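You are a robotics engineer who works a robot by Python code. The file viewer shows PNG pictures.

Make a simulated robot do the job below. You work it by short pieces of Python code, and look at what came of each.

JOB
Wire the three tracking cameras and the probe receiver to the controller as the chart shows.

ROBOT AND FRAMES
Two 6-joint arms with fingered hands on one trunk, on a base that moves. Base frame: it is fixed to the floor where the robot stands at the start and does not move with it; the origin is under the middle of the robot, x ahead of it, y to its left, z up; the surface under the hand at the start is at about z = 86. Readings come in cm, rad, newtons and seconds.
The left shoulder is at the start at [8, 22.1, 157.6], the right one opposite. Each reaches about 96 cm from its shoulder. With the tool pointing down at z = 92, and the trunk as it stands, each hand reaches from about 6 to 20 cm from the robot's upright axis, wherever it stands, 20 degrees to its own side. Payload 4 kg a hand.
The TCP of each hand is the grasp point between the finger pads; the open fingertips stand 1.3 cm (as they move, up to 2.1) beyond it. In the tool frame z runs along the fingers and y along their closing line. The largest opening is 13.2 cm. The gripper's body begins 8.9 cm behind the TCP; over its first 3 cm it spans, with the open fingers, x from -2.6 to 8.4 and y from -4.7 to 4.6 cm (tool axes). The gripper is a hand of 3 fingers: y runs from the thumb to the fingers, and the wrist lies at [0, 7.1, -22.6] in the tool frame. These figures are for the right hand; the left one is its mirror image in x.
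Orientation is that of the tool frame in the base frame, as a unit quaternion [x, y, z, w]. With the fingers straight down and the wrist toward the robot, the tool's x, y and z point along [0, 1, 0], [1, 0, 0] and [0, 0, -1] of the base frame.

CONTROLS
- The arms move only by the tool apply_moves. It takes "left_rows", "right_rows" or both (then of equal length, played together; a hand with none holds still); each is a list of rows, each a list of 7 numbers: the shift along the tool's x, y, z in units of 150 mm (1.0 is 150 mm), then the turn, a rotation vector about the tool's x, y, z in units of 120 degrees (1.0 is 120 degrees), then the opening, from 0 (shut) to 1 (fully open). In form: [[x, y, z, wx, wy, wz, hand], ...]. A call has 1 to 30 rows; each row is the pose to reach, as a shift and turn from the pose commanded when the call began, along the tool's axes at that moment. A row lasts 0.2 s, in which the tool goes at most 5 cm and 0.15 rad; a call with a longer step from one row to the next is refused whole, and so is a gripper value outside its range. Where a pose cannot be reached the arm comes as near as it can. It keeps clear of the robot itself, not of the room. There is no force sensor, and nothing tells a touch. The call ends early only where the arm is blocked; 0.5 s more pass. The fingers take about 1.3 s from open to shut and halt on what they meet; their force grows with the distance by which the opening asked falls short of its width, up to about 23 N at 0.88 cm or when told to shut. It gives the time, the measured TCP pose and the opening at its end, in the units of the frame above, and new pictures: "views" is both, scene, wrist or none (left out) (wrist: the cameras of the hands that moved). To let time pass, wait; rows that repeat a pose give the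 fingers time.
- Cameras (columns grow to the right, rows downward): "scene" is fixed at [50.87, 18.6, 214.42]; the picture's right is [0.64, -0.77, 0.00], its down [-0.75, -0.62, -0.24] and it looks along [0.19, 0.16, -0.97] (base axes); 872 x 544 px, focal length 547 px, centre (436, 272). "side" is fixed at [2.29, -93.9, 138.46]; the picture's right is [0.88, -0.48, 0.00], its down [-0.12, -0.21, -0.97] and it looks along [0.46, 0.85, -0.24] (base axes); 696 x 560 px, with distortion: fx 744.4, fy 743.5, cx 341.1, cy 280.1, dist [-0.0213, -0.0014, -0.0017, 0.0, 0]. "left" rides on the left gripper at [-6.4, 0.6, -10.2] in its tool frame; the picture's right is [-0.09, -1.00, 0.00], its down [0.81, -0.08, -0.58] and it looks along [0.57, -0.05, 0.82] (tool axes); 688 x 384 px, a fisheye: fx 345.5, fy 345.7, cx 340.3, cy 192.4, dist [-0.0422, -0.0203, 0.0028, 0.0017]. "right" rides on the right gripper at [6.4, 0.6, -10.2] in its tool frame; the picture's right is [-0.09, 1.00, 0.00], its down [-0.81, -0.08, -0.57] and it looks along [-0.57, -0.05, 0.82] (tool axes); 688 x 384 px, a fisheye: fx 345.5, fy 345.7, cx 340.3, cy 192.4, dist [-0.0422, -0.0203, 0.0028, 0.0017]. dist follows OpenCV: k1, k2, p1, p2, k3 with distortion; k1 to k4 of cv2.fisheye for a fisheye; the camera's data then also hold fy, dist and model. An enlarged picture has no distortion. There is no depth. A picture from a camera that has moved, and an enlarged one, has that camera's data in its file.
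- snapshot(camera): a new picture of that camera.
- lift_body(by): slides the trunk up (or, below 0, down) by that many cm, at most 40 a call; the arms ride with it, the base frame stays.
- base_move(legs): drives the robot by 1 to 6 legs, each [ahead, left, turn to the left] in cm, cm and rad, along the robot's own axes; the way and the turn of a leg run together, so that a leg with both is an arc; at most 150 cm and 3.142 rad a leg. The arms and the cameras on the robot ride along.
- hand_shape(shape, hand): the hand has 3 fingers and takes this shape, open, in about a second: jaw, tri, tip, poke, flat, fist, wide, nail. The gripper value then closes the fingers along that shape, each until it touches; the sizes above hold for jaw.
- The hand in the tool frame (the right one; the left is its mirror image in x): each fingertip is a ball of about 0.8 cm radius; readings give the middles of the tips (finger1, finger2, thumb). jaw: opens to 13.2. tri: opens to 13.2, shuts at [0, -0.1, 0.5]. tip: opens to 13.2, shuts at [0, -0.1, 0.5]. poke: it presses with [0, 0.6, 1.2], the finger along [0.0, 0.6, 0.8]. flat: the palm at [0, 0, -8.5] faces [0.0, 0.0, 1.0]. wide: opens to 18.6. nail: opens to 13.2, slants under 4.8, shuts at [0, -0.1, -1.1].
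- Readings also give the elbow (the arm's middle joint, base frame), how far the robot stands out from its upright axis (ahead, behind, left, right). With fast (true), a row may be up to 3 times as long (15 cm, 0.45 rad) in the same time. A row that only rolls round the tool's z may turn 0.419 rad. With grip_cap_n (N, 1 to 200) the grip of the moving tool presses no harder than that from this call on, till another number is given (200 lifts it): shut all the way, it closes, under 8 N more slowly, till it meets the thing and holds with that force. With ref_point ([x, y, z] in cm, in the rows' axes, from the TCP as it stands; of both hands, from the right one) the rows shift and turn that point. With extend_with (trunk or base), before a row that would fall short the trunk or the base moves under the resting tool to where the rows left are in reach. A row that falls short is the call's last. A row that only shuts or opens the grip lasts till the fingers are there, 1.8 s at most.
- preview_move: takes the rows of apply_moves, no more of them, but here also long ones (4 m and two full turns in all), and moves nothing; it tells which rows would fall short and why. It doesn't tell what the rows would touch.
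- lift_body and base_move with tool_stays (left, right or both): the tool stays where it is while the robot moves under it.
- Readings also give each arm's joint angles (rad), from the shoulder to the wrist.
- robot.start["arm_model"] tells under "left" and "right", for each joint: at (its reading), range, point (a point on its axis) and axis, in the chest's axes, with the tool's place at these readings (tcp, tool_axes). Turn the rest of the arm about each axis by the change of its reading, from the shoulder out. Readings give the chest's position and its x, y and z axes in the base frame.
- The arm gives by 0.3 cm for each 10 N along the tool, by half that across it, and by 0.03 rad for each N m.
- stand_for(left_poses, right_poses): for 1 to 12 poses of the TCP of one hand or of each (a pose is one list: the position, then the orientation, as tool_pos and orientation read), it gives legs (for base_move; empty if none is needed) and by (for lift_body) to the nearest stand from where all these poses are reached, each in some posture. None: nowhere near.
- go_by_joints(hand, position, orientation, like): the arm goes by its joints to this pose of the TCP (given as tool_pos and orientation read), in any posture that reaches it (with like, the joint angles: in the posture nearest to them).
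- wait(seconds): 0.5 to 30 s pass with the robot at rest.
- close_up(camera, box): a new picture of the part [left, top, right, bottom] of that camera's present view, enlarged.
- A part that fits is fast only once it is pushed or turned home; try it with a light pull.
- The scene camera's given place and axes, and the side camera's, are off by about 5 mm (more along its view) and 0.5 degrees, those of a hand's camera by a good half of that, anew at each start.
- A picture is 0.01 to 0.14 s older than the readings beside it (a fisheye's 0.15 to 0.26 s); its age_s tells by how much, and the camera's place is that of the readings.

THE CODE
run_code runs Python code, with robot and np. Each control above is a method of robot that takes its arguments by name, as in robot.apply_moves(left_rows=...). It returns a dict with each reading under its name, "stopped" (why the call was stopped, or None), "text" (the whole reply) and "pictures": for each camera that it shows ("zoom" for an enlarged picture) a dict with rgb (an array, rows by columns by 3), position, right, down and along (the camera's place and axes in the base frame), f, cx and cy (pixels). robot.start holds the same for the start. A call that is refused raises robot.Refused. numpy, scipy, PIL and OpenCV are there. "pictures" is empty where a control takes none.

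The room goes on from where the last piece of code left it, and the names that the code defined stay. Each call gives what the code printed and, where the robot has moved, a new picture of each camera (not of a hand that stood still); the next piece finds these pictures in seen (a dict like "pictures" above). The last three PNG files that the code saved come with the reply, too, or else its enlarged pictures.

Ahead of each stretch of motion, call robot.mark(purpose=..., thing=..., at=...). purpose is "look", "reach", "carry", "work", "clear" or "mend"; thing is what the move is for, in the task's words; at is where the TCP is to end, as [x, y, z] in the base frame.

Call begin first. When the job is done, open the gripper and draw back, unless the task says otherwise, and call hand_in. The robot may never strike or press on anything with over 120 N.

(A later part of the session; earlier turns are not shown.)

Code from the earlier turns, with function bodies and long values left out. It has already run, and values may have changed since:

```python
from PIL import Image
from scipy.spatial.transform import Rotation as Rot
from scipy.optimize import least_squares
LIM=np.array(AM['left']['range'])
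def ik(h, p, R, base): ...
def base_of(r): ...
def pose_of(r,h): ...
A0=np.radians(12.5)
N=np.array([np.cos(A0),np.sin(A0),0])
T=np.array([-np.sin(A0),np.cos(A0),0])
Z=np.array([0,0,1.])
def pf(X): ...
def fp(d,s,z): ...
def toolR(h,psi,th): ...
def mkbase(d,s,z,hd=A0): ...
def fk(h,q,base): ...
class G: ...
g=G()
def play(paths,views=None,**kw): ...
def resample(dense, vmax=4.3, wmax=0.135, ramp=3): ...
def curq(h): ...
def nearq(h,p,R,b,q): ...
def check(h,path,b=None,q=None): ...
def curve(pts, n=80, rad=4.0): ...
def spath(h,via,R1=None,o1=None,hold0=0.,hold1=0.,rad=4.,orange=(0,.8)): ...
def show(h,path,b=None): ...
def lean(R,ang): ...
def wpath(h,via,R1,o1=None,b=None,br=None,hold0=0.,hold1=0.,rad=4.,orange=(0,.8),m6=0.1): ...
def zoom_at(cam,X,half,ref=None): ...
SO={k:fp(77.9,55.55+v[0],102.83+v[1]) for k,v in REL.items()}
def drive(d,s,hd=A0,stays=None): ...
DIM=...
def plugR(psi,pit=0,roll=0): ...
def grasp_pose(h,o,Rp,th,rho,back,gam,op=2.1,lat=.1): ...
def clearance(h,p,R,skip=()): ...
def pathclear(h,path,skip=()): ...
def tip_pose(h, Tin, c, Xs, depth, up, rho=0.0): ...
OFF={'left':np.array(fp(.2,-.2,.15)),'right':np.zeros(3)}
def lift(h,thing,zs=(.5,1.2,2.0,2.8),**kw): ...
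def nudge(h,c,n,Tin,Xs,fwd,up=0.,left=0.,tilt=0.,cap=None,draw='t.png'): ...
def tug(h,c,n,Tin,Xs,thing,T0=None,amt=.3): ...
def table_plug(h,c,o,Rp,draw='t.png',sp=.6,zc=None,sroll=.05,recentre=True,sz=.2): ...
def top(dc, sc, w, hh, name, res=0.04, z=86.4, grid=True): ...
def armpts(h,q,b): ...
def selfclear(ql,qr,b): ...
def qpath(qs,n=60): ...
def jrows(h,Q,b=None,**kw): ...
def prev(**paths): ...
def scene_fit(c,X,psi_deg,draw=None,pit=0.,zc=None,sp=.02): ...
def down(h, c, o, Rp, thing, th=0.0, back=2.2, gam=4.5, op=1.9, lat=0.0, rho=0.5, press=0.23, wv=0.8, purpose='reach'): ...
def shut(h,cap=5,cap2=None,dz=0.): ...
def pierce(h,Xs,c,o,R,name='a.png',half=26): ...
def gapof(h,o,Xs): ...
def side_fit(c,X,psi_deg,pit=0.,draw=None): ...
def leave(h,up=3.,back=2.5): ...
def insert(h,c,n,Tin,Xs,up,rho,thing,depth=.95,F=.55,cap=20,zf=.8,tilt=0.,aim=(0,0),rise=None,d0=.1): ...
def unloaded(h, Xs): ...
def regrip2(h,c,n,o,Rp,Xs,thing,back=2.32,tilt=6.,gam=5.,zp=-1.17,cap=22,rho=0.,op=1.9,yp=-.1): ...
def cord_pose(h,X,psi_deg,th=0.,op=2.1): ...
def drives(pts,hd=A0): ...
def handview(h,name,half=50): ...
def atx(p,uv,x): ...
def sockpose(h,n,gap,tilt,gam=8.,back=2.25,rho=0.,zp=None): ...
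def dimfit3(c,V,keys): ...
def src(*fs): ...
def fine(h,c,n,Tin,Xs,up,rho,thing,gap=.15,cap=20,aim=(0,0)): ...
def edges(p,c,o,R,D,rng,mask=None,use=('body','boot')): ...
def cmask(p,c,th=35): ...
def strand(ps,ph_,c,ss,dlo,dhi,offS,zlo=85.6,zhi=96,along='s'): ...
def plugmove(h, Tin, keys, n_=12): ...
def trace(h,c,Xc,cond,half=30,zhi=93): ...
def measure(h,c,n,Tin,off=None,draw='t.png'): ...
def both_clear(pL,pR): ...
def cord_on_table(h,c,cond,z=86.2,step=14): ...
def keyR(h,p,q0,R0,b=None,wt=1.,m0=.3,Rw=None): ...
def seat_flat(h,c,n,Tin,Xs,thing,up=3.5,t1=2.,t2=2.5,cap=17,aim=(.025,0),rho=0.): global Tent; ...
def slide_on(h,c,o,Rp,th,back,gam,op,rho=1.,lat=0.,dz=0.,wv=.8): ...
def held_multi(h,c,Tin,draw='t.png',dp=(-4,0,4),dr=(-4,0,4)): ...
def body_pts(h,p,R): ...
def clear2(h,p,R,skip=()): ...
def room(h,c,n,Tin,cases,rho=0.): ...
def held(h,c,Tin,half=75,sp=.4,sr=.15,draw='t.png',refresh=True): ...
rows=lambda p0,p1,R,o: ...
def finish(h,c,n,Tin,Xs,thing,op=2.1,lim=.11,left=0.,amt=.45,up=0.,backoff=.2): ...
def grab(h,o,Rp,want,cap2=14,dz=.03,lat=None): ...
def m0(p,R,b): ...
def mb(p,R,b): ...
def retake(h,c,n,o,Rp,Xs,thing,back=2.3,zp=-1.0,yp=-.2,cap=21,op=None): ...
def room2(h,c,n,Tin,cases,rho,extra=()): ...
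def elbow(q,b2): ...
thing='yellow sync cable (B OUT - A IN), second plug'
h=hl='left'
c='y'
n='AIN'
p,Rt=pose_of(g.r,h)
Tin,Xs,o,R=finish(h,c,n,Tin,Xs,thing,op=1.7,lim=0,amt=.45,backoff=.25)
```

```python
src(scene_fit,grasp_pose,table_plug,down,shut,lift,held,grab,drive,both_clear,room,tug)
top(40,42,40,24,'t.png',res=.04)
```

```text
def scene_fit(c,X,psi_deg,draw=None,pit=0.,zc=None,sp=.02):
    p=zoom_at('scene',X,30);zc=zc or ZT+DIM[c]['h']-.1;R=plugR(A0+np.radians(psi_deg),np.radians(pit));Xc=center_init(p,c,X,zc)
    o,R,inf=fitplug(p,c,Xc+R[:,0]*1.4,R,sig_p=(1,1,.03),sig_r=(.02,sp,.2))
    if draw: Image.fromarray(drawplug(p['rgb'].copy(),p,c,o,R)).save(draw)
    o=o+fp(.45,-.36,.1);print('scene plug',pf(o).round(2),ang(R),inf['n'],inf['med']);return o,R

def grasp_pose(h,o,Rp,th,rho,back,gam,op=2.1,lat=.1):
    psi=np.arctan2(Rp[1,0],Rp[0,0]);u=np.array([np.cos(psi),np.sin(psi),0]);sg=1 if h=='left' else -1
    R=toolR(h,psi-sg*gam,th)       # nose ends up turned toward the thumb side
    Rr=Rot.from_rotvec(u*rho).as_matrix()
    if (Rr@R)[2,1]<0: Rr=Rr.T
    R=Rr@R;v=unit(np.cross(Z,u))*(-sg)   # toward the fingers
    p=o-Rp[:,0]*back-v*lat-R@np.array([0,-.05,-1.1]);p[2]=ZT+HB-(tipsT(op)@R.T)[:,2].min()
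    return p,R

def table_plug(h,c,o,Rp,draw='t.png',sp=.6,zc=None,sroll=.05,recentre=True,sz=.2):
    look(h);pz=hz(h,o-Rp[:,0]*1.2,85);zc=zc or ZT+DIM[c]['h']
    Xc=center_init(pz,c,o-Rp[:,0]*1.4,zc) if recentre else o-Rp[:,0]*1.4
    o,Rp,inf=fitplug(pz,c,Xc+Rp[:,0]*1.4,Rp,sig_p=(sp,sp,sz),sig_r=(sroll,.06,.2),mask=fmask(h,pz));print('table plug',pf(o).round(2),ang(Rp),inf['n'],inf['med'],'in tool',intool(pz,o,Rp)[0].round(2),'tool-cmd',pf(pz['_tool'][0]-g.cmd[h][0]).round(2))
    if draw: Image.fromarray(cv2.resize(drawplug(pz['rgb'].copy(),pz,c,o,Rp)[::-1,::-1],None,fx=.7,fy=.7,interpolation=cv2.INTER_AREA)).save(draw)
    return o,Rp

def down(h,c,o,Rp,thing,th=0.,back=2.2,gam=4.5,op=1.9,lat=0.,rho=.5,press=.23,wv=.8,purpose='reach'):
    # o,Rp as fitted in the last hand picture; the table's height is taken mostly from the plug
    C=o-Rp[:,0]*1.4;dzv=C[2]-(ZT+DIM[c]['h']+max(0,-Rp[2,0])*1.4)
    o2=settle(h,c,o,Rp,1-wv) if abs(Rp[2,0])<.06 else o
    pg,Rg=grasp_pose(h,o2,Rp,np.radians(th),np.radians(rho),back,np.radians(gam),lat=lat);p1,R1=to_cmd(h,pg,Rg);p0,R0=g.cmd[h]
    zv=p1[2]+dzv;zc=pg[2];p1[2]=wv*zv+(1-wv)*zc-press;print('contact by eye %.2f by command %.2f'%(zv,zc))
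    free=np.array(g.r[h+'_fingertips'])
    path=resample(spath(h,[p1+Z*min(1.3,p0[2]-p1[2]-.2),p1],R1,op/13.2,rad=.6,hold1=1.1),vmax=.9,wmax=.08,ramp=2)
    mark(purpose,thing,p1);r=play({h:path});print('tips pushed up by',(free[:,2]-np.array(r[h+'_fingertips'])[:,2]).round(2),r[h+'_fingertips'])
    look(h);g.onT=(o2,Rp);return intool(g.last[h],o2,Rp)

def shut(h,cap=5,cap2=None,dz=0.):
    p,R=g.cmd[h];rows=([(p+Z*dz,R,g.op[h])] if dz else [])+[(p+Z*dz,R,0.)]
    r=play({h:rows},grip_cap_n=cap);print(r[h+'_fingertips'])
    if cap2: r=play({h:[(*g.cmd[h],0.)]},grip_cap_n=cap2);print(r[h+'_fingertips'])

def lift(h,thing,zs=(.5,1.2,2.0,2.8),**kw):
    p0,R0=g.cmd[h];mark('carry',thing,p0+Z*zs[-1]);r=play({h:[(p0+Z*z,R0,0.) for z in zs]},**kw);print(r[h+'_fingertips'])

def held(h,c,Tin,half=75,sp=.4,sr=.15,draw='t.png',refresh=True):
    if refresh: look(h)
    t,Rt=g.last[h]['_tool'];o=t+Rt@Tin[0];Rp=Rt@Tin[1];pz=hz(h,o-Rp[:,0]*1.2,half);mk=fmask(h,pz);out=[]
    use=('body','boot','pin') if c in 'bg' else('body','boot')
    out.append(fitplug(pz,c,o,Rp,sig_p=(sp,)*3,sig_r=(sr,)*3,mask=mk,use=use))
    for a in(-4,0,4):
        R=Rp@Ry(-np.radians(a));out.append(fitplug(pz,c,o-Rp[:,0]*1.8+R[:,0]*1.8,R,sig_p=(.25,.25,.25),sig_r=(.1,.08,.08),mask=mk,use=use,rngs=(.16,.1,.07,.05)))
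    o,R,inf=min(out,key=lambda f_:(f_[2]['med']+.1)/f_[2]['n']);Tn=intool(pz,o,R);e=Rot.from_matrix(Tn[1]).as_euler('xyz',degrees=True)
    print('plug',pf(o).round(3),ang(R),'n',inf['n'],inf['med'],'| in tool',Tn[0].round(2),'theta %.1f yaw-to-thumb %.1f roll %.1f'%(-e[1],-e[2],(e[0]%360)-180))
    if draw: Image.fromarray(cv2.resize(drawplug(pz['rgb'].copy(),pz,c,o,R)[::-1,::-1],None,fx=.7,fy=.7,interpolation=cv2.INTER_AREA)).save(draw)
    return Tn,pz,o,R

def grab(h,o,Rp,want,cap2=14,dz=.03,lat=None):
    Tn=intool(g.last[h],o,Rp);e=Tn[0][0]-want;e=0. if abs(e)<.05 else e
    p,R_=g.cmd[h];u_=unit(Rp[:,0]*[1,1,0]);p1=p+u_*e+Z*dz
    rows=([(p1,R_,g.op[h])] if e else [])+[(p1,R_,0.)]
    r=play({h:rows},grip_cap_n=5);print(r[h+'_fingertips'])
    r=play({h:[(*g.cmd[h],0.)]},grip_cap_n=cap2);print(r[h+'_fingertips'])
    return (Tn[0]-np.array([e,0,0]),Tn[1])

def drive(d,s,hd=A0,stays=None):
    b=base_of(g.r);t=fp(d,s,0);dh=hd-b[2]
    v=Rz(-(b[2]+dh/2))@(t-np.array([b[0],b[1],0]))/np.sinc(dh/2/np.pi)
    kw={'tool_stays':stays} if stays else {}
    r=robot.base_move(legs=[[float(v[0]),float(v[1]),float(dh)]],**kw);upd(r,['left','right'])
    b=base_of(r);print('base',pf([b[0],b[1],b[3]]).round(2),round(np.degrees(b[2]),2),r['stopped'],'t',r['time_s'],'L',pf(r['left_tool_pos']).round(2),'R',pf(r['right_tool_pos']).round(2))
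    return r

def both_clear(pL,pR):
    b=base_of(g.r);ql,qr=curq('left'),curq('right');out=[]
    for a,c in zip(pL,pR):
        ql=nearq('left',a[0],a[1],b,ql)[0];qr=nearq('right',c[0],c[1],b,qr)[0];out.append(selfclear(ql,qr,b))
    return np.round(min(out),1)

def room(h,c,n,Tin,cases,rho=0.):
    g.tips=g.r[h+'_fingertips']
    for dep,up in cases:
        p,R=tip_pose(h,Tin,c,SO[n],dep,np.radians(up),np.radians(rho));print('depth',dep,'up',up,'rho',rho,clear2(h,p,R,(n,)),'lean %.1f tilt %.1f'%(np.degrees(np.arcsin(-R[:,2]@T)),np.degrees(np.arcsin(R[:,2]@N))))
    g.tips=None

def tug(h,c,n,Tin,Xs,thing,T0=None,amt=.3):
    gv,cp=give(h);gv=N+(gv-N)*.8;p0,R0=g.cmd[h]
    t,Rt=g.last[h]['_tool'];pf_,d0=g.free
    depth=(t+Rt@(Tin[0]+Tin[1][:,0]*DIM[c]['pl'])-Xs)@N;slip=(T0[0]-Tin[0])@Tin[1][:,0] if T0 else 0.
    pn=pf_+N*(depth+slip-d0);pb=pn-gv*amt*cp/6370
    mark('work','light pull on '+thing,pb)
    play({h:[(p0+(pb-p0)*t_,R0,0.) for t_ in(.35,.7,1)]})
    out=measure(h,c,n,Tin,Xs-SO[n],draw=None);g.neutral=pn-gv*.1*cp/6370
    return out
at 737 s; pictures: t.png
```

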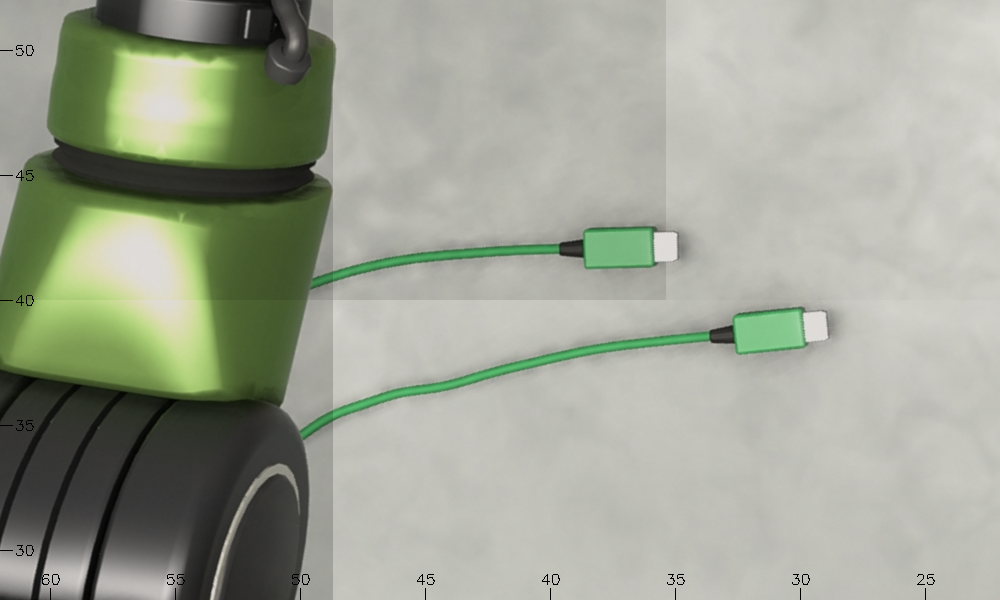

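```python
a=zoom_at('side',SO['LINK'],14)['rgb'];b_=zoom_at('side',SO['PROBE'],14)['rgb'];Image.fromarray(np.hstack([a,b_])).save('s2.png')
oGb,RGb=scene_fit('g',fp(42.1,37.2,86.4),-89);oGa,RGa=scene_fit('g',fp(38.8,31.2,86.4),-84)
pg,Rg=grasp_pose(h,oGb,RGb,np.radians(4),np.radians(1),2.23,np.radians(8),2.3,0);Tg=(Rg.T@(oGb-pg),Rg.T@RGb);print(Tg[0])
bz=base_of(g.r)[3]
for nn in('PROBE','LINK'):
  for dd in(13,15.3):
    print(nn,dd,[(s_,[round(float(x[1]),2) for x in ik(h,*tip_pose(h,Tg,'g',SO[nn]+OFF[h],1.7,np.radians(6),0),mkbase(dd,s_,bz))][:1]) for s_ in(6,3,0,-3,-6,-8)])
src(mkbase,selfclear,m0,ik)
```

```text
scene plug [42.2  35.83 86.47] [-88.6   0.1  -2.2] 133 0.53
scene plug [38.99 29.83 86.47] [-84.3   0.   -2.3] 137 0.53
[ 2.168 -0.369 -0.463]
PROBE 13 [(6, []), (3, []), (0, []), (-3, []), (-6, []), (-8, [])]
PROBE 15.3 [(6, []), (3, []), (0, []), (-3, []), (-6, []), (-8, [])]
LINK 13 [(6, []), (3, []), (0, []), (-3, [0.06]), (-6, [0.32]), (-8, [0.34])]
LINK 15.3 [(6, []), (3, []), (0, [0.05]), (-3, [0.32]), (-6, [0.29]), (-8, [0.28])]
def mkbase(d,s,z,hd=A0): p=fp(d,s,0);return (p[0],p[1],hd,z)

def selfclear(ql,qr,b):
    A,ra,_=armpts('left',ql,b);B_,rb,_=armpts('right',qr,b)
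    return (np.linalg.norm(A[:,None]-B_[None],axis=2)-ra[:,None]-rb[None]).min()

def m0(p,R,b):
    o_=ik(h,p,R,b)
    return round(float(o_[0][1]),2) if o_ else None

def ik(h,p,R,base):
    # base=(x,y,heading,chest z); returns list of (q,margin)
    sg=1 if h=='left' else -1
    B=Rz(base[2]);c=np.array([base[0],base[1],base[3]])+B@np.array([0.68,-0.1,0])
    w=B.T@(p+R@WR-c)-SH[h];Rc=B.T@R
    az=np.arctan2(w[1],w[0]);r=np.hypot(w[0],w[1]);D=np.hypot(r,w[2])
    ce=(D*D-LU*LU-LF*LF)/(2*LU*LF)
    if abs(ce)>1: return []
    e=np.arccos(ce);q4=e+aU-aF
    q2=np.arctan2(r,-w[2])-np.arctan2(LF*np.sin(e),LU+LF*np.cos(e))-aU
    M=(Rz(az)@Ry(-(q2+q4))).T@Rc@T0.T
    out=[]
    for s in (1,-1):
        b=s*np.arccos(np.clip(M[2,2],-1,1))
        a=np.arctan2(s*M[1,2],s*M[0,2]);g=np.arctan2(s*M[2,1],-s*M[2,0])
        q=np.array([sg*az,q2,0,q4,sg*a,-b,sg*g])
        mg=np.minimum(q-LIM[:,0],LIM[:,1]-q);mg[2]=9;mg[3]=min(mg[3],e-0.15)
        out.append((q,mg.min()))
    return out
at 737 s; pictures: s2.png
```

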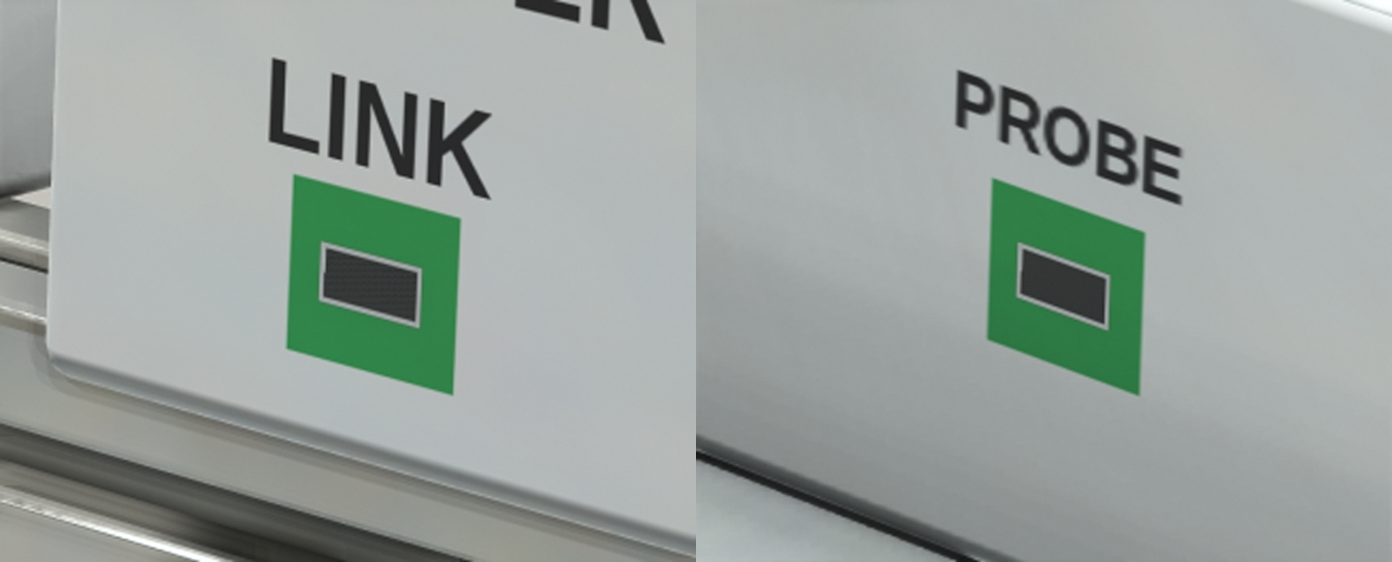

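```python
def mg(hh,Tn,nn,b,dep=1.7,up=6):
    x=ik(hh,*tip_pose(hh,Tn,'g',SO[nn]+OFF[hh],dep,np.radians(up),0),b);return round(float(x[0][1]),2) if x else None
for nn in('PROBE','LINK'):
  for zz in(157.4,153,150,147,144,141):
    print(nn,zz,[(s_,mg(h,Tg,nn,mkbase(15.3,s_,zz))) for s_ in(6,3,0,-3,-6,-8)])
for zz in(157.4,153,150,147,144):
    print('Gb',zz,m0(pg,Rg,mkbase(12.24,24.39,zz)))
print(LIM)
# right hand
pr,Rr=grasp_pose('right',oGa,RGa,np.radians(4),np.radians(1),2.23,np.radians(8),2.3,0);Tr=(Rr.T@(oGa-pr),Rr.T@RGa)
for nn in('PROBE','LINK'):
  for zz in(157.4,150,144):
    print('right',nn,zz,[(s_,mg('right',Tr,nn,mkbase(13,s_,zz))) for s_ in(24,18,12,6,0)])
print('right Ga',[[round(float(x[1]),2) for x in ik('right',pr,Rr,mkbase(12.24,24.39,zz))] for zz in(157.4,150,144)],ik('right',pr,Rr,mkbase(12.24,24.39,157.4)))
```

```text
PROBE 157.4 [(6, None), (3, None), (0, None), (-3, None), (-6, None), (-8, None)]
PROBE 153 [(6, None), (3, None), (0, None), (-3, 0.07), (-6, 0.29), (-8, 0.38)]
PROBE 150 [(6, None), (3, None), (0, 0.14), (-3, 0.34), (-6, 0.42), (-8, 0.42)]
PROBE 147 [(6, None), (3, 0.15), (0, 0.36), (-3, 0.34), (-6, 0.34), (-8, 0.34)]
PROBE 144 [(6, 0.11), (3, 0.3), (0, 0.28), (-3, 0.27), (-6, 0.27), (-8, 0.27)]
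PROBE 141 [(6, 0.25), (3, 0.22), (0, 0.2), (-3, 0.2), (-6, 0.2), (-8, 0.21)]
LINK 157.4 [(6, None), (3, None), (0, 0.06), (-3, 0.31), (-6, 0.29), (-8, 0.28)]
LINK 153 [(6, None), (3, 0.09), (0, 0.23), (-3, 0.19), (-6, 0.18), (-8, 0.18)]
LINK 150 [(6, None), (3, 0.19), (0, 0.15), (-3, 0.13), (-6, 0.12), (-8, 0.12)]
LINK 147 [(6, 0.15), (3, 0.12), (0, 0.08), (-3, 0.07), (-6, 0.06), (-8, 0.06)]
LINK 144 [(6, 0.1), (3, 0.05), (0, 0.02), (-3, 0.01), (-6, 0.0), (-8, 0.01)]
LINK 141 [(6, 0.04), (3, -0.01), (0, -0.03), (-3, -0.04), (-6, -0.04), (-8, -0.04)]
Gb 157.4 0.25
Gb 153 0.22
Gb 150 0.2
Gb 147 0.19
Gb 144 0.17
[[-1.867  1.867]
 [-1.152  2.164]
 [ 0.     0.   ]
 [ 0.035  2.566]
 [-2.862  2.862]
 [-2.007  2.007]
 [-3.002  3.002]]
right PROBE 157.4 [(24, 0.5), (18, 0.49), (12, 0.43), (6, 0.31), (0, 0.01)]
right PROBE 150 [(24, 0.71), (18, 0.64), (12, 0.58), (6, 0.53), (0, 0.5)]
right PROBE 144 [(24, 0.56), (18, 0.49), (12, 0.43), (6, 0.38), (0, 0.35)]
right LINK 157.4 [(24, 0.64), (18, 0.57), (12, 0.5), (6, 0.44), (0, 0.39)]
right LINK 150 [(24, 0.47), (18, 0.41), (12, 0.34), (6, 0.28), (0, 0.23)]
right LINK 144 [(24, 0.34), (18, 0.28), (12, 0.22), (6, 0.16), (0, 0.12)]
right Ga [[0.13, 0.11], [-0.09, -0.09], [-0.25, -0.25]] [(array([-0.935,  0.142,  0.   ,  1.169,  0.39 , -1.879,  0.732]), np.float64(0.12811724273951053)), (array([-0.935,  0.142,  0.   ,  1.169, -2.752,  1.879, -2.409]), np.float64(0.11027665737422199))]
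at 737 s; pictures: none, as the robot has not moved
```

```python
import inspect
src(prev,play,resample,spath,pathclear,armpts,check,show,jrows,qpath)
print(np.round(curq('right'),2),np.round(curq('left'),2),pf(g.r['right_elbow']) if 'right_elbow' in g.r else g.r.keys(),g.shape)
```

```text
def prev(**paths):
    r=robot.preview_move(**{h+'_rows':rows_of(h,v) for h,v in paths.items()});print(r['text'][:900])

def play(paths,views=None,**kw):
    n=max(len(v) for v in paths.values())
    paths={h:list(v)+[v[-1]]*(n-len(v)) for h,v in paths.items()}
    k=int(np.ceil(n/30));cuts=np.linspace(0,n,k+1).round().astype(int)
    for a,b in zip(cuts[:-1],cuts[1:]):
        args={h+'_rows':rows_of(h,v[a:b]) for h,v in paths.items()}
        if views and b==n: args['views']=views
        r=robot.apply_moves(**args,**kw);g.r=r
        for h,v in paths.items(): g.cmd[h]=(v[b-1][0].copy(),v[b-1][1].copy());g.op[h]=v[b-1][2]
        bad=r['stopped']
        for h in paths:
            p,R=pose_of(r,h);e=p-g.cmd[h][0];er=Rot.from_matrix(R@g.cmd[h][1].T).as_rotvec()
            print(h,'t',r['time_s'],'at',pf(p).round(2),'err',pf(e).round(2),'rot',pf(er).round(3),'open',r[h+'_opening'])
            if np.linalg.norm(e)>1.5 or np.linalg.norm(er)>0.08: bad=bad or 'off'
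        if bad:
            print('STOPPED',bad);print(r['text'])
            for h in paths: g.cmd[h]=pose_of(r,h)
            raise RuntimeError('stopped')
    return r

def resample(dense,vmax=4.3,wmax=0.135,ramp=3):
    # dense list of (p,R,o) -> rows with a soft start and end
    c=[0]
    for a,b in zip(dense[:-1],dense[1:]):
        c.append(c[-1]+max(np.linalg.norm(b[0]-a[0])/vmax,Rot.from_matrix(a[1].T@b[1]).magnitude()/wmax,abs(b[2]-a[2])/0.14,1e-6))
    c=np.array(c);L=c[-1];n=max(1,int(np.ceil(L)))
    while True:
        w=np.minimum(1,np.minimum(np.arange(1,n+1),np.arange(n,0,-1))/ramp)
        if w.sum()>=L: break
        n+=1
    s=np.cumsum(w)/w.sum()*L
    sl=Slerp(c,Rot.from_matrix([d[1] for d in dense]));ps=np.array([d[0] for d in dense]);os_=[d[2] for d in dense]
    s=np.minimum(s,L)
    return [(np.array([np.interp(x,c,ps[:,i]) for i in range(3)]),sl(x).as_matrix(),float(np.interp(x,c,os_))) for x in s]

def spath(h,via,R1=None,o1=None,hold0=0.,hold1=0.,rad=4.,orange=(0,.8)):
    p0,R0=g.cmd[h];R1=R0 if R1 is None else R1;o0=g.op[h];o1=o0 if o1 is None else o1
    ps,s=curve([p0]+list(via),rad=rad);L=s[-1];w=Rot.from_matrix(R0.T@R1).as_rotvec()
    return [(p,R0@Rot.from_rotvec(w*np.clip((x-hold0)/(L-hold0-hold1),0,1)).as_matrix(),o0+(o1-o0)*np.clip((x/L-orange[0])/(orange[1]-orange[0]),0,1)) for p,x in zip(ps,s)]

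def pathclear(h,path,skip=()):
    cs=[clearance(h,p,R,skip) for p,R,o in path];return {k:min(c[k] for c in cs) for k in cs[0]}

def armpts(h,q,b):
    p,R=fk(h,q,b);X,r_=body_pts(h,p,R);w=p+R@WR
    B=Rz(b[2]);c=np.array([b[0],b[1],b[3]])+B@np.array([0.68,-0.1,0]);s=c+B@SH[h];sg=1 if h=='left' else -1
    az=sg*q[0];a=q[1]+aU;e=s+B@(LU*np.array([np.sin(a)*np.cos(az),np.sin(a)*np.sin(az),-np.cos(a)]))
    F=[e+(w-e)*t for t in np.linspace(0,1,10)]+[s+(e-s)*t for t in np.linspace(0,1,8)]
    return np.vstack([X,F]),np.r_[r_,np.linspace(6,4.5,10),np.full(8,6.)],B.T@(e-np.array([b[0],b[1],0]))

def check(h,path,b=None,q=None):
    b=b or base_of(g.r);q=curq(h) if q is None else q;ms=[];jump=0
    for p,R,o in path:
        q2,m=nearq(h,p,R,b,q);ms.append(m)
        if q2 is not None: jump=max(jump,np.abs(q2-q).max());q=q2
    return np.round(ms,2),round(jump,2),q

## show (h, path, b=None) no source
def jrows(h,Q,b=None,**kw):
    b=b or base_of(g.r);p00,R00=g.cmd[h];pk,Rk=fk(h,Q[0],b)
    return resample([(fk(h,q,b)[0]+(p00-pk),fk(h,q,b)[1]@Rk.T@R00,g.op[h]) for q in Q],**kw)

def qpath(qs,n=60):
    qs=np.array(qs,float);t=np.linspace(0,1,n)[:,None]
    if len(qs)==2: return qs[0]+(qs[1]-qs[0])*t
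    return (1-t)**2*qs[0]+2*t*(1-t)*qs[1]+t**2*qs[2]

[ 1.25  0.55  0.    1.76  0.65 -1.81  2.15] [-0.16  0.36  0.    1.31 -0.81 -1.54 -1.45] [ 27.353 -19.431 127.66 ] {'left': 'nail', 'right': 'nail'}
at 737 s; pictures: none, as the robot has not moved
```

```python
b=base_of(g.r);hr='right'
pr,Rr=grasp_pose(hr,oGa,RGa,np.radians(4),np.radians(1),2.23,np.radians(8),2.3,0)
for nm,(p_,R_) in dict(Ga=(pr,Rr),hover=(pr+Z*2.1,Rr),PROBE=tip_pose(hr,Tr,'g',SO['PROBE'],1.7,.1,0),LINK=tip_pose(hr,Tr,'g',SO['LINK'],1.7,.1,0),Gb=grasp_pose(hr,oGb,RGb,np.radians(4),np.radians(1),2.23,np.radians(8),2.3,0)).items():
    q_,m_=ik(hr,p_,R_,b)[0];print(nm,q_.round(2),round(m_,2),armpts(hr,q_,b)[2].round(1))
# left retreat
p0,R0=g.cmd['left'];up_=-R0[:,2]
Rl=toolR('left',A0+np.radians(25),np.radians(12));pl_=fp(58,70,112)
print([(x[0].round(2),round(x[1],2)) for x in ik('left',pl_,Rl,b)])
pL=resample(wpath('left',[p0+up_*1.4-N*.5,p0+up_*2.6-N*3,fp(66,53,109),pl_],Rl,2.0/13.2,br=0,hold0=5));show('left',pL);print(pathclear('left',pL,('AIN',)))
pR=resample(wpath(hr,[fp(46,-10,112),pr+Z*9-T*4,pr+Z*2.1],Rr,2.3/13.2,br=0,hold1=2.5,rad=10));show(hr,pR)
n_=max(len(pL),len(pR));pL2=pL+[pL[-1]]*(n_-len(pL));pR2=[(*g.cmd[hr],g.op[hr])]*(n_-len(pR))+pR;print(both_clear(pL2,pR2),n_)
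k_=np.linspace(0,n_-1,min(n_,30)).round().astype(int);prev(left=[pL2[i] for i in k_],right=[pR2[i] for i in k_])
prev(left=[pL2[i] for i in k_[1:]]+[pL2[-1]],right=[pR2[i] for i in k_[1:]]+[(pr-Z*.3,Rr,.17)])
```

```text
Ga [-0.93  0.14  0.    1.16  0.39 -1.88  0.73] 0.13 [ 13.7 -15.  120.9]
hover [-0.93  0.12  0.    1.26  0.4  -1.94  0.76] 0.07 [ 13.2 -15.7 120.7]
PROBE [ 0.04  0.46  0.    0.8  -0.71 -1.08 -1.4 ] 0.44 [ 28.2 -23.3 125.6]
LINK [ 0.16  0.38  0.    1.3  -0.59 -1.35 -1.77] 0.66 [ 25.6 -25.2 124.1]
Gb [-0.94  0.37  0.    0.85  0.42 -1.76  0.77] 0.25 [ 18.3  -8.6 123.9]
[(array([ 0.4 ,  0.1 ,  0.  ,  1.97, -0.73, -1.82, -1.74]), np.float64(0.19)), (array([0.4 , 0.1 , 0.  , 1.97, 2.41, 1.82, 1.4 ]), np.float64(0.19))]
left 10 rows; min margin 0.19 jump 0.15 q end [ 0.4   0.1   0.    1.97 -0.73 -1.82 -1.74] tilt max 13 zmin 102.6
{'dev': 1.15, 'lens': 1.1, 'plugs': 1.43, 'table': 16.45}
right 33 rows; min margin -0.26 jump 0.16 q end [-0.93  0.12  0.    1.26  0.4  -1.94  0.76] tilt max 52 zmin 88.0
13.0 33
right hand would fall short: row 4, 5, 6, 7, 8, 9, 10, 11, 12, 13, 14, 15, 16, 17, 18, 19, 20, 21, 22, 23, 24, 27 (row 4: joint 5 at its end (1 is at the shoulder); short by 0.9 cm and 0.087 rad; another posture of the arm reaches the last pose; with extend_with the robot looks for a place from which the rows are in reach)
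left fingertips at the last pose, as now bent (base frame): [[41.4, 78.9, 112.9], [43.3, 80.3, 113.3], [40.2, 82.4, 113.3]]
right fingertips at the last pose, as now bent (base frame): [[31.9, 41.5, 88.7], [33.0, 39.4, 89.0], [29.2, 38.9, 88.9]]
right hand would fall short: row 3, 4, 5, 6, 7, 8, 9, 10, 11, 12, 13, 14, 15, 16, 17, 18, 19, 20, 21, 22, 23, 26 (row 3: joint 5 at its end (1 is at the shoulder); short by 0.9 cm and 0.087 rad; another posture of the arm reaches the last pose; with extend_with the robot looks for a place from which the rows are in reach)
left fingertips at the last pose, as now bent (base frame): [[41.4, 78.9, 112.9], [43.3, 80.3, 113.3], [40.2, 82.4, 113.3]]
right fingertips at the last pose, as now bent (base frame): [[31.9, 41.5, 86.3], [33.0, 39.4, 86.6], [29.2, 38.9, 86.5]]
at 737 s; pictures: scene, side
```

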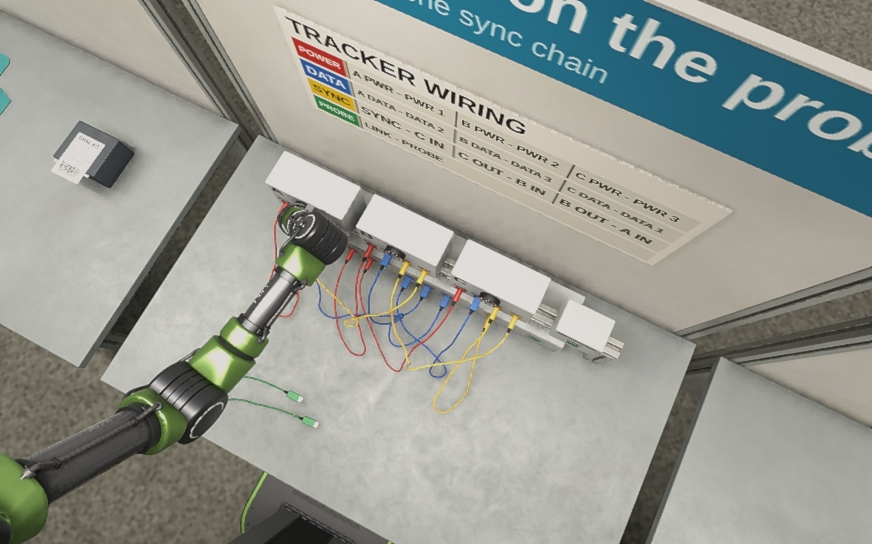

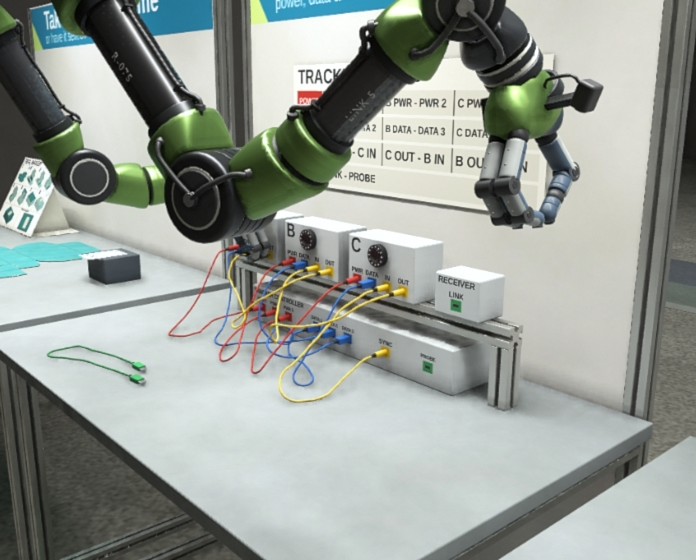

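```python
def gm(hh,d_,s_,ps,b,th=5,dz=2.1):
    R_=plugR(A0+np.radians(ps));o_=fp(d_,s_,86.47)
    p_,Rg_=grasp_pose(hh,o_,R_,np.radians(th),np.radians(1),2.23,np.radians(8),2.3,0);x=ik(hh,p_+Z*dz,Rg_,b)
    return (round(float(x[0][1]),2),round(float(x[0][0][6]),1)) if x else None
for (d_,s_) in((42,36),(45,33),(48,30),(50,25)):
    print(d_,s_,[(ps,gm(hr,d_,s_,ps,b)) for ps in(0,45,90,120,150,180)])
for bb in ((8,24.4,157.4),(5,24.4,157.4),(8,18,157.4)):
    B1=mkbase(*bb);print(bb,'Ga',gm(hr,39,29.8,-84,B1),'Gb later',[gm(hr,45,34,ps,B1) for ps in(90,120,150)],'PROBE',mg(hr,Tr,'PROBE',B1),'LINK',mg(hr,Tr,'LINK',B1))
```

```text
42 36 [(0, (0.09, -0.5)), (45, (0.46, -1.2)), (90, (0.78, -1.9)), (120, (0.28, -2.7)), (150, (0.35, 2.7)), (180, (0.92, 2.0))]
45 33 [(0, (0.12, -0.6)), (45, (0.53, -1.3)), (90, (0.91, -2.1)), (120, (0.09, -2.9)), (150, (0.5, 2.5)), (180, (0.85, 2.0))]
48 30 [(0, (0.16, -0.7)), (45, (0.6, -1.4)), (90, (0.79, -2.2)), (120, (-0.11, -3.1)), (150, (0.63, 2.4)), (180, (0.79, 1.9))]
50 25 [(0, (0.2, -0.8)), (45, (0.68, -1.5)), (90, (0.59, -2.4)), (120, (0.08, 2.9)), (150, (0.79, 2.2)), (180, (0.7, 1.8))]
(8, 24.4, 157.4) Ga (0.05, 0.7) Gb later [(0.85, -2.2), (-0.02, -3.0), (0.56, 2.4)] PROBE None LINK 0.71
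(5, 24.4, 157.4) Ga (0.06, 0.6) Gb later [(0.78, -2.2), (-0.1, -3.1), (0.62, 2.4)] PROBE None LINK 0.56
(8, 18, 157.4) Ga (0.15, 0.7) Gb later [(0.89, -2.0), (0.16, -2.8), (0.44, 2.6)] PROBE None LINK 0.64
at 737 s; pictures: none, as the robot has not moved
```

```python
top(55,8,66,46,'t.png',res=.06)
q0=curq(hr);q1=ik(hr,pr+Z*5-T*1.5,lean(Rr,.08),b)[0];print(q1)
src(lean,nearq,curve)
```

```text
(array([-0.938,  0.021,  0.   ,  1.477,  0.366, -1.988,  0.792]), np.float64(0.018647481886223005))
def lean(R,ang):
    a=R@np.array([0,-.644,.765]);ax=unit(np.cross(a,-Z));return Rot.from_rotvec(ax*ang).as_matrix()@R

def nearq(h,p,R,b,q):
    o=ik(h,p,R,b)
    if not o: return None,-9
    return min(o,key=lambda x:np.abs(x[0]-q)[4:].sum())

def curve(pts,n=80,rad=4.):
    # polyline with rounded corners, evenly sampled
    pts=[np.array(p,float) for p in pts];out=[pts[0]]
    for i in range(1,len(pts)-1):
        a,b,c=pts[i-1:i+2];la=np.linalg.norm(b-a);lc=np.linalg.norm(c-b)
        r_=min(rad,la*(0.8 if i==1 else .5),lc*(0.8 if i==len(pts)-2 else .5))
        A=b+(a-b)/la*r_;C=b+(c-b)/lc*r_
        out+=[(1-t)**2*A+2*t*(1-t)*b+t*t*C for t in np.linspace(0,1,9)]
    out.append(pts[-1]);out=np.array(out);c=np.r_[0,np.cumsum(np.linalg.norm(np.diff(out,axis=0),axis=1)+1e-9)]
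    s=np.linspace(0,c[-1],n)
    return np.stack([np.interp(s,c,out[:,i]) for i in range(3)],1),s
at 737 s; pictures: t.png
```

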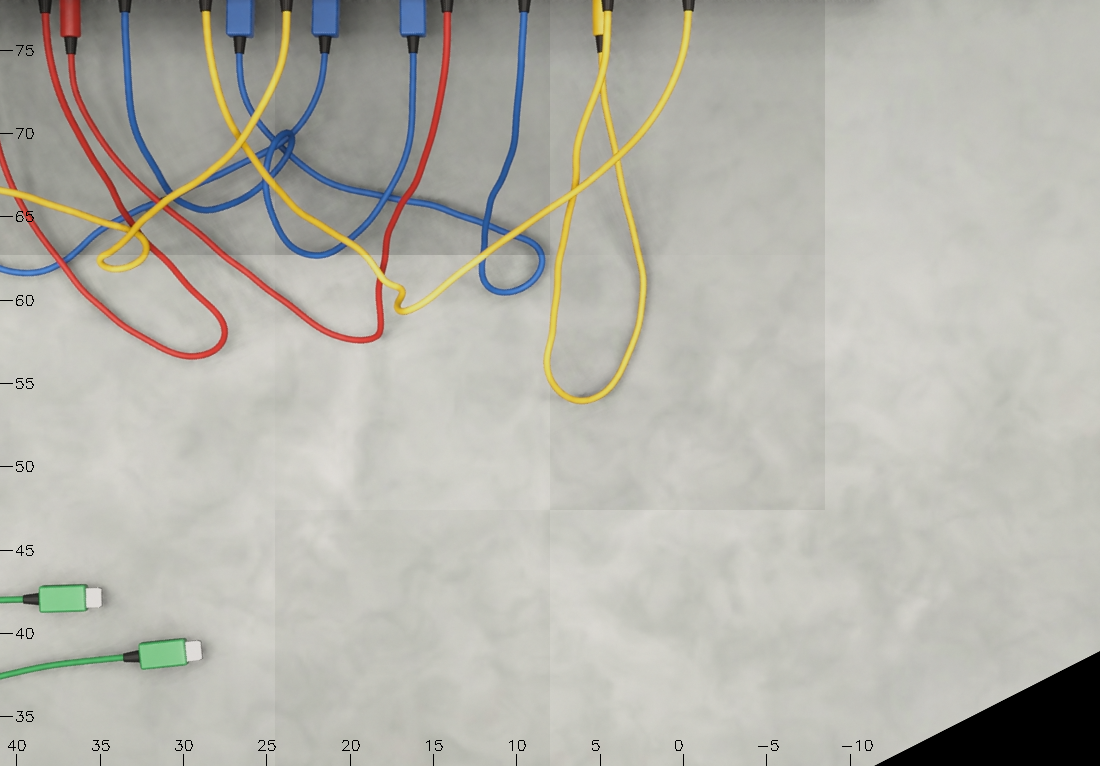

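```python
g.w=0.4 if g.w is None else g.w;print(g.w)
for th_,gam_,rho_ in((4,8,1),(4,5,1),(7,5,1),(7,5,-2),(10,5,1)):
    p_,R_=grasp_pose(hr,oGa,RGa,np.radians(th_),np.radians(rho_),2.23,np.radians(gam_),2.3,0);Tq=(R_.T@(oGa-p_),R_.T@RGa)
    for nn in('PROBE','LINK'):
        print(th_,gam_,rho_,nn,[clearance(hr,*tip_pose(hr,Tq,'g',SO[nn],dep,np.radians(up),0)) for dep,up in((-.2,3.5),(1.0,7))])
print(DIM)
print({k:pf(v).round(2).tolist() for k,v in SO.items()})
```

```text
0.25
4 8 1 PROBE [{'dev': 1.59, 'lens': 3.97, 'plugs': 2.91, 'table': 3.19}, {'dev': 0.42, 'lens': 3.95, 'plugs': 2.65, 'table': 2.91}]
4 8 1 LINK [{'dev': 1.59, 'lens': 11.0, 'plugs': 7.27, 'table': 16.21}, {'dev': 0.42, 'lens': 10.88, 'plugs': 7.15, 'table': 15.93}]
4 5 1 PROBE [{'dev': 1.5, 'lens': 3.64, 'plugs': 2.82, 'table': 3.2}, {'dev': 0.33, 'lens': 3.62, 'plugs': 2.52, 'table': 2.92}]
4 5 1 LINK [{'dev': 1.5, 'lens': 10.97, 'plugs': 7.28, 'table': 16.22}, {'dev': 0.33, 'lens': 10.87, 'plugs': 7.18, 'table': 15.94}]
7 5 1 PROBE [{'dev': 1.52, 'lens': 4.49, 'plugs': 3.15, 'table': 3.2}, {'dev': 0.35, 'lens': 4.47, 'plugs': 2.98, 'table': 2.92}]
7 5 1 LINK [{'dev': 1.52, 'lens': 11.02, 'plugs': 7.35, 'table': 16.22}, {'dev': 0.35, 'lens': 10.91, 'plugs': 7.24, 'table': 15.94}]
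7 5 -2 PROBE [{'dev': 1.52, 'lens': 4.73, 'plugs': 3.31, 'table': 3.19}, {'dev': 0.35, 'lens': 4.71, 'plugs': 3.16, 'table': 2.92}]
7 5 -2 LINK [{'dev': 1.52, 'lens': 11.09, 'plugs': 7.44, 'table': 16.21}, {'dev': 0.35, 'lens': 10.98, 'plugs': 7.33, 'table': 15.94}]
10 5 1 PROBE [{'dev': 1.53, 'lens': 5.37, 'plugs': 3.46, 'table': 3.2}, {'dev': 0.38, 'lens': 5.35, 'plugs': 3.32, 'table': 2.92}]
10 5 1 LINK [{'dev': 1.53, 'lens': 11.08, 'plugs': 7.43, 'table': 16.22}, {'dev': 0.38, 'lens': 10.95, 'plugs': 7.29, 'table': 15.94}]
{'r': {'L': 2.84, 'w': 0.595, 'h': 0.595, 'pl': 0.9, 'pw': 0.265, 'ph': 0.265, 'bl': 0.96, 'b0': 0.387, 'b1': 0.282, 'e': 0.1}, 'y': {'L': 2.845, 'w': 0.541, 'h': 0.541, 'pl': 1.335, 'pw': 0.165, 'ph': 0.175, 'bl': 0.96, 'b0': 0.387, 'b1': 0.282, 'e': 0.1}, 'b': {'L': np.float64(2.773211626982055), 'w': np.float64(0.7447281751726602), 'h': np.float64(0.6437486708335677), 'pl': np.float64(1.3144387822774901), 'pw': 0.555, 'ph': np.float64(0.38807146923521585), 'bl': 0.96, 'b0': 0.39, 'b1': 0.282, 'e': np.float64(0.14866377740513295), 'pc': np.float64(0.21805193568811845), 'pd': np.float64(0.18149620791295296), 'pdw': 0.0}, 'g': {'L': 2.79, 'w': 0.795, 'h': 0.478, 'pl': 0.93, 'pw': 0.61, 'ph': 0.19, 'bl': 0.98, 'b0': 0.39, 'b1': 0.29, 'e': 0.1}}
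{'APWR': [77.9, 55.55, 102.83], 'ADATA': [77.9, 51.35, 102.83], 'AIN': [77.9, 47.15, 102.83], 'AOUT': [77.9, 42.95, 102.83], 'BPWR': [77.9, 34.55, 102.83], 'BDATA': [77.9, 30.35, 102.83], 'BIN': [77.9, 26.15, 102.83], 'BOUT': [77.9, 21.95, 102.83], 'CPWR': [77.9, 13.55, 102.83], 'CDATA': [77.9, 9.35, 102.83], 'CIN': [77.9, 5.15, 102.83], 'COUT': [77.9, 0.95, 102.83], 'LINK': [77.9, -11.75, 102.83], 'PWR1': [77.9, 46.3, 89.81], 'PWR2': [77.9, 41.3, 89.81], 'PWR3': [77.9, 36.3, 89.81], 'DATA1': [77.9, 26.3, 89.81], 'DATA2': [77.9, 21.3, 89.81], 'DATA3': [77.9, 16.3, 89.81], 'SYNC': [77.9, 5.3, 89.81], 'PROBE': [77.9, -5.7, 89.81]}
at 737 s; pictures: none, as the robot has not moved
```

```python
qh=ik(hr,pr+Z*2.1,Rr,b)[0][0]
qc=np.array([-.97,.16,0,1.58,.38,-1.9,.80])
Q=qpath([q0,qc,qh],120)
pk,Rk=fk(hr,Q[0],b);p00,R00=g.cmd[hr];print((p00-pk).round(2))
dense=[]
for i,q in enumerate(Q):
    t_=i/(len(Q)-1);p_,R_=fk(hr,q,b);w_=Rot.from_matrix(Rk.T@R00).as_rotvec()
    dense.append((p_+(p00-pk)*(1-t_),R_@Rot.from_rotvec(w_*(1-t_)).as_matrix(),g.op[hr]+(2.3/13.2-g.op[hr])*t_))
pR=resample(dense);show(hr,pR);print(pathclear(hr,pR))
for k in pR[::3]+[pR[-1]]: print(pf(k[0]).round(1),round(np.degrees(np.arccos(-k[1][2,2]))))
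n_=len(pR);pL2=pL+[pL[-1]]*(n_-len(pL));print(both_clear(pL2,pR),n_)
k_=np.linspace(0,n_-1,min(n_,30)).round().astype(int);prev(left=[pL2[i] for i in k_],right=[pR[i] for i in k_])
```

```text
[-0.04 -0.05 -0.42]
right 31 rows; min margin 0.07 jump 0.08 q end [-0.93  0.12  0.    1.26  0.4  -1.94  0.76] tilt max 19 zmin 88.0
{'dev': 2.05, 'lens': 1.7, 'plugs': 4.64, 'table': 2.17}
[ 45.6 -49.8 125.3] 11
[ 54.9 -43.7 122.7] 13
[ 63.6 -34.7 119.7] 15
[ 69.9 -23.9 116.6] 17
[ 73.5 -12.  113.4] 18
[ 73.9   0.4 110.1] 19
[ 71.2  12.4 106.5] 19
[ 65.2  23.1 102.6] 17
[56.2 31.1 98.1] 14
[45.2 34.6 92.6] 8
[38.9 32.  88. ] 4
[38.9 32.  88. ] 4
12.7 31
right hand would fall short: row 27 (row 27: joint 6 at its end (1 is at the shoulder); short by 3.0 cm and 4.136 rad; another posture of the arm reaches the last pose; with extend_with the robot looks for a place from which the rows are in reach)
left fingertips at the last pose, as now bent (base frame): [[41.4, 78.9, 112.9], [43.3, 80.3, 113.3], [40.2, 82.4, 113.3]]
right fingertips at the last pose, as now bent (base frame): [[31.9, 41.5, 88.7], [33.0, 39.4, 89.0], [29.2, 38.9, 88.9]]
at 737 s; pictures: scene, side
```

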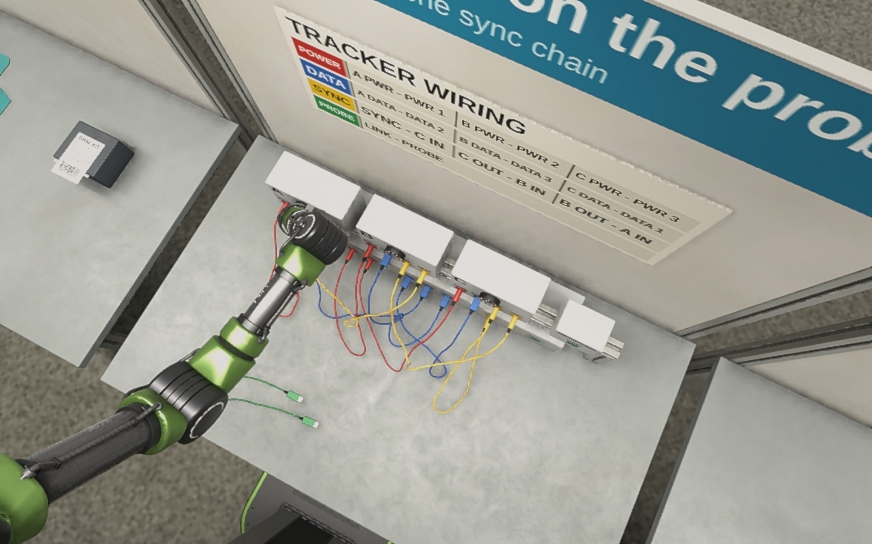

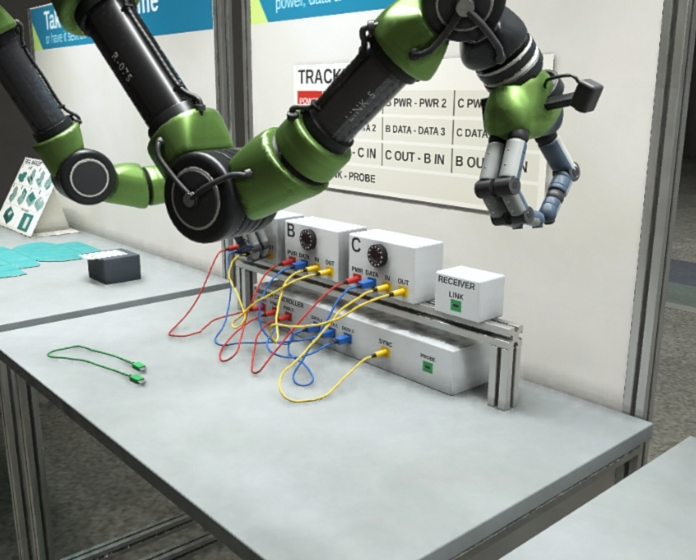

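```python
def hpath(hh,via,R1,o1,hold1=2.5,rad=8.,hold0=0.,bump=0.,b=None):
    # TCP on a Cartesian curve, wrist joints run evenly from start to end
    b=b or base_of(g.r);p0,R0=g.cmd[hh];ps,s=curve([p0]+list(via),rad=rad,n=120);L=s[-1];n=len(s)
    i0=int(np.searchsorted(s,hold0));i1=int(min(n-1,np.searchsorted(s,L-hold1)))
    qa=nearq(hh,ps[i0],R0,b,curq(hh))[0];qb=ik(hh,ps[i1],R1,b)[0 if qa[5]<0 else 1][0];q=qa.copy();out=[]
    for i in range(n):
        t=np.clip((i-i0)/(i1-i0),0,1)
        if i<=i0: R_=R0
        elif i>=i1: R_=R1
        else:
            q[4:]=qa[4:]+(qb[4:]-qa[4:])*t;q[5]+=bump*np.sin(np.pi*t)
            def f(x): q[[0,1,3]]=x;return fk(hh,q,b)[0]-ps[i]
            q[[0,1,3]]=least_squares(f,q[[0,1,3]].copy()).x;R_=fk(hh,q,b)[1]
        out.append((ps[i],R_,g.op[hh]+(o1-g.op[hh])*min(1,s[i]/L/.8)))
    return out
pR=resample(hpath(hr,[fp(53,-15,110),fp(47,24,95),pr+Z*2.1],Rr,2.3/13.2,hold1=1.,rad=15,bump=0.0));show(hr,pR);print(pathclear(hr,pR))
q_=curq(hr)
for k in pR[::3]+[pR[-1]]:
    q_=nearq(hr,k[0],k[1],b,q_)[0];print(pf(k[0]).round(1),round(np.degrees(np.arccos(-k[1][2,2]))),q_.round(2),armpts(hr,q_,b)[2].round(0))
n_=len(pR);pL2=pL+[pL[-1]]*(n_-len(pL));print(both_clear(pL2,pR),n_)
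k_=np.linspace(0,n_-1,min(n_,30)).round().astype(int);prev(left=[pL2[i] for i in k_],right=[pR[i] for i in k_])
```

```text
right 29 rows; min margin 0.05 jump 0.13 q end [-0.93  0.12  0.    1.26  0.4  -1.94  0.76] tilt max 20 zmin 88.0
{'dev': 20.58, 'lens': 20.23, 'plugs': 21.27, 'table': 2.17}
[ 44.6 -49.2 125.1] 12 [ 1.23  0.51  0.    1.8   0.65 -1.8   2.12] [ 15. -43. 127.]
[ 47.1 -39.2 120.7] 18 [ 1.09  0.25  0.    2.06  0.61 -1.82  1.95] [ 14. -34. 122.]
[ 49.8 -27.9 115.7] 20 [ 0.88  0.03  0.    2.19  0.58 -1.84  1.77] [ 11. -26. 120.]
[ 51.5 -17.1 111.1] 19 [ 0.63 -0.13  0.    2.22  0.55 -1.86  1.59] [  8. -22. 120.]
[ 51.5  -7.4 107.1] 18 [ 0.37 -0.22  0.    2.2   0.52 -1.88  1.43] [  4. -21. 120.]
[ 50.5   1.2 103.8] 16 [ 0.1  -0.27  0.    2.15  0.49 -1.9   1.29] [  2. -22. 120.]
[ 49.3   9.4 100.6] 15 [-0.17 -0.26  0.    2.05  0.47 -1.91  1.16] [  3. -23. 120.]
[47.8 17.7 97.3] 13 [-0.44 -0.18  0.    1.89  0.44 -1.93  1.03] [  6. -24. 120.]
[44.4 25.6 93. ] 9 [-0.7  -0.06  0.    1.64  0.42 -1.95  0.89] [ 10. -21. 120.]
[39.6 31.3 88.6] 4 [-0.91  0.1   0.    1.3   0.39 -1.96  0.76] [ 13. -16. 121.]
[38.9 32.  88. ] 4 [-0.93  0.12  0.    1.26  0.4  -1.94  0.76] [ 13. -16. 121.]
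13.6 29
right hand would fall short: row 26 (row 26: joint 6 at its end (1 is at the shoulder); short by 2.4 cm and 4.154 rad; another posture of the arm reaches the last pose; with extend_with the robot looks for a place from which the rows are in reach)
left fingertips at the last pose, as now bent (base frame): [[41.4, 78.9, 112.9], [43.3, 80.3, 113.3], [40.2, 82.4, 113.3]]
right fingertips at the last pose, as now bent (base frame): [[31.9, 41.5, 88.7], [33.0, 39.4, 89.0], [29.2, 38.9, 88.9]]
at 737 s; pictures: scene, side
```

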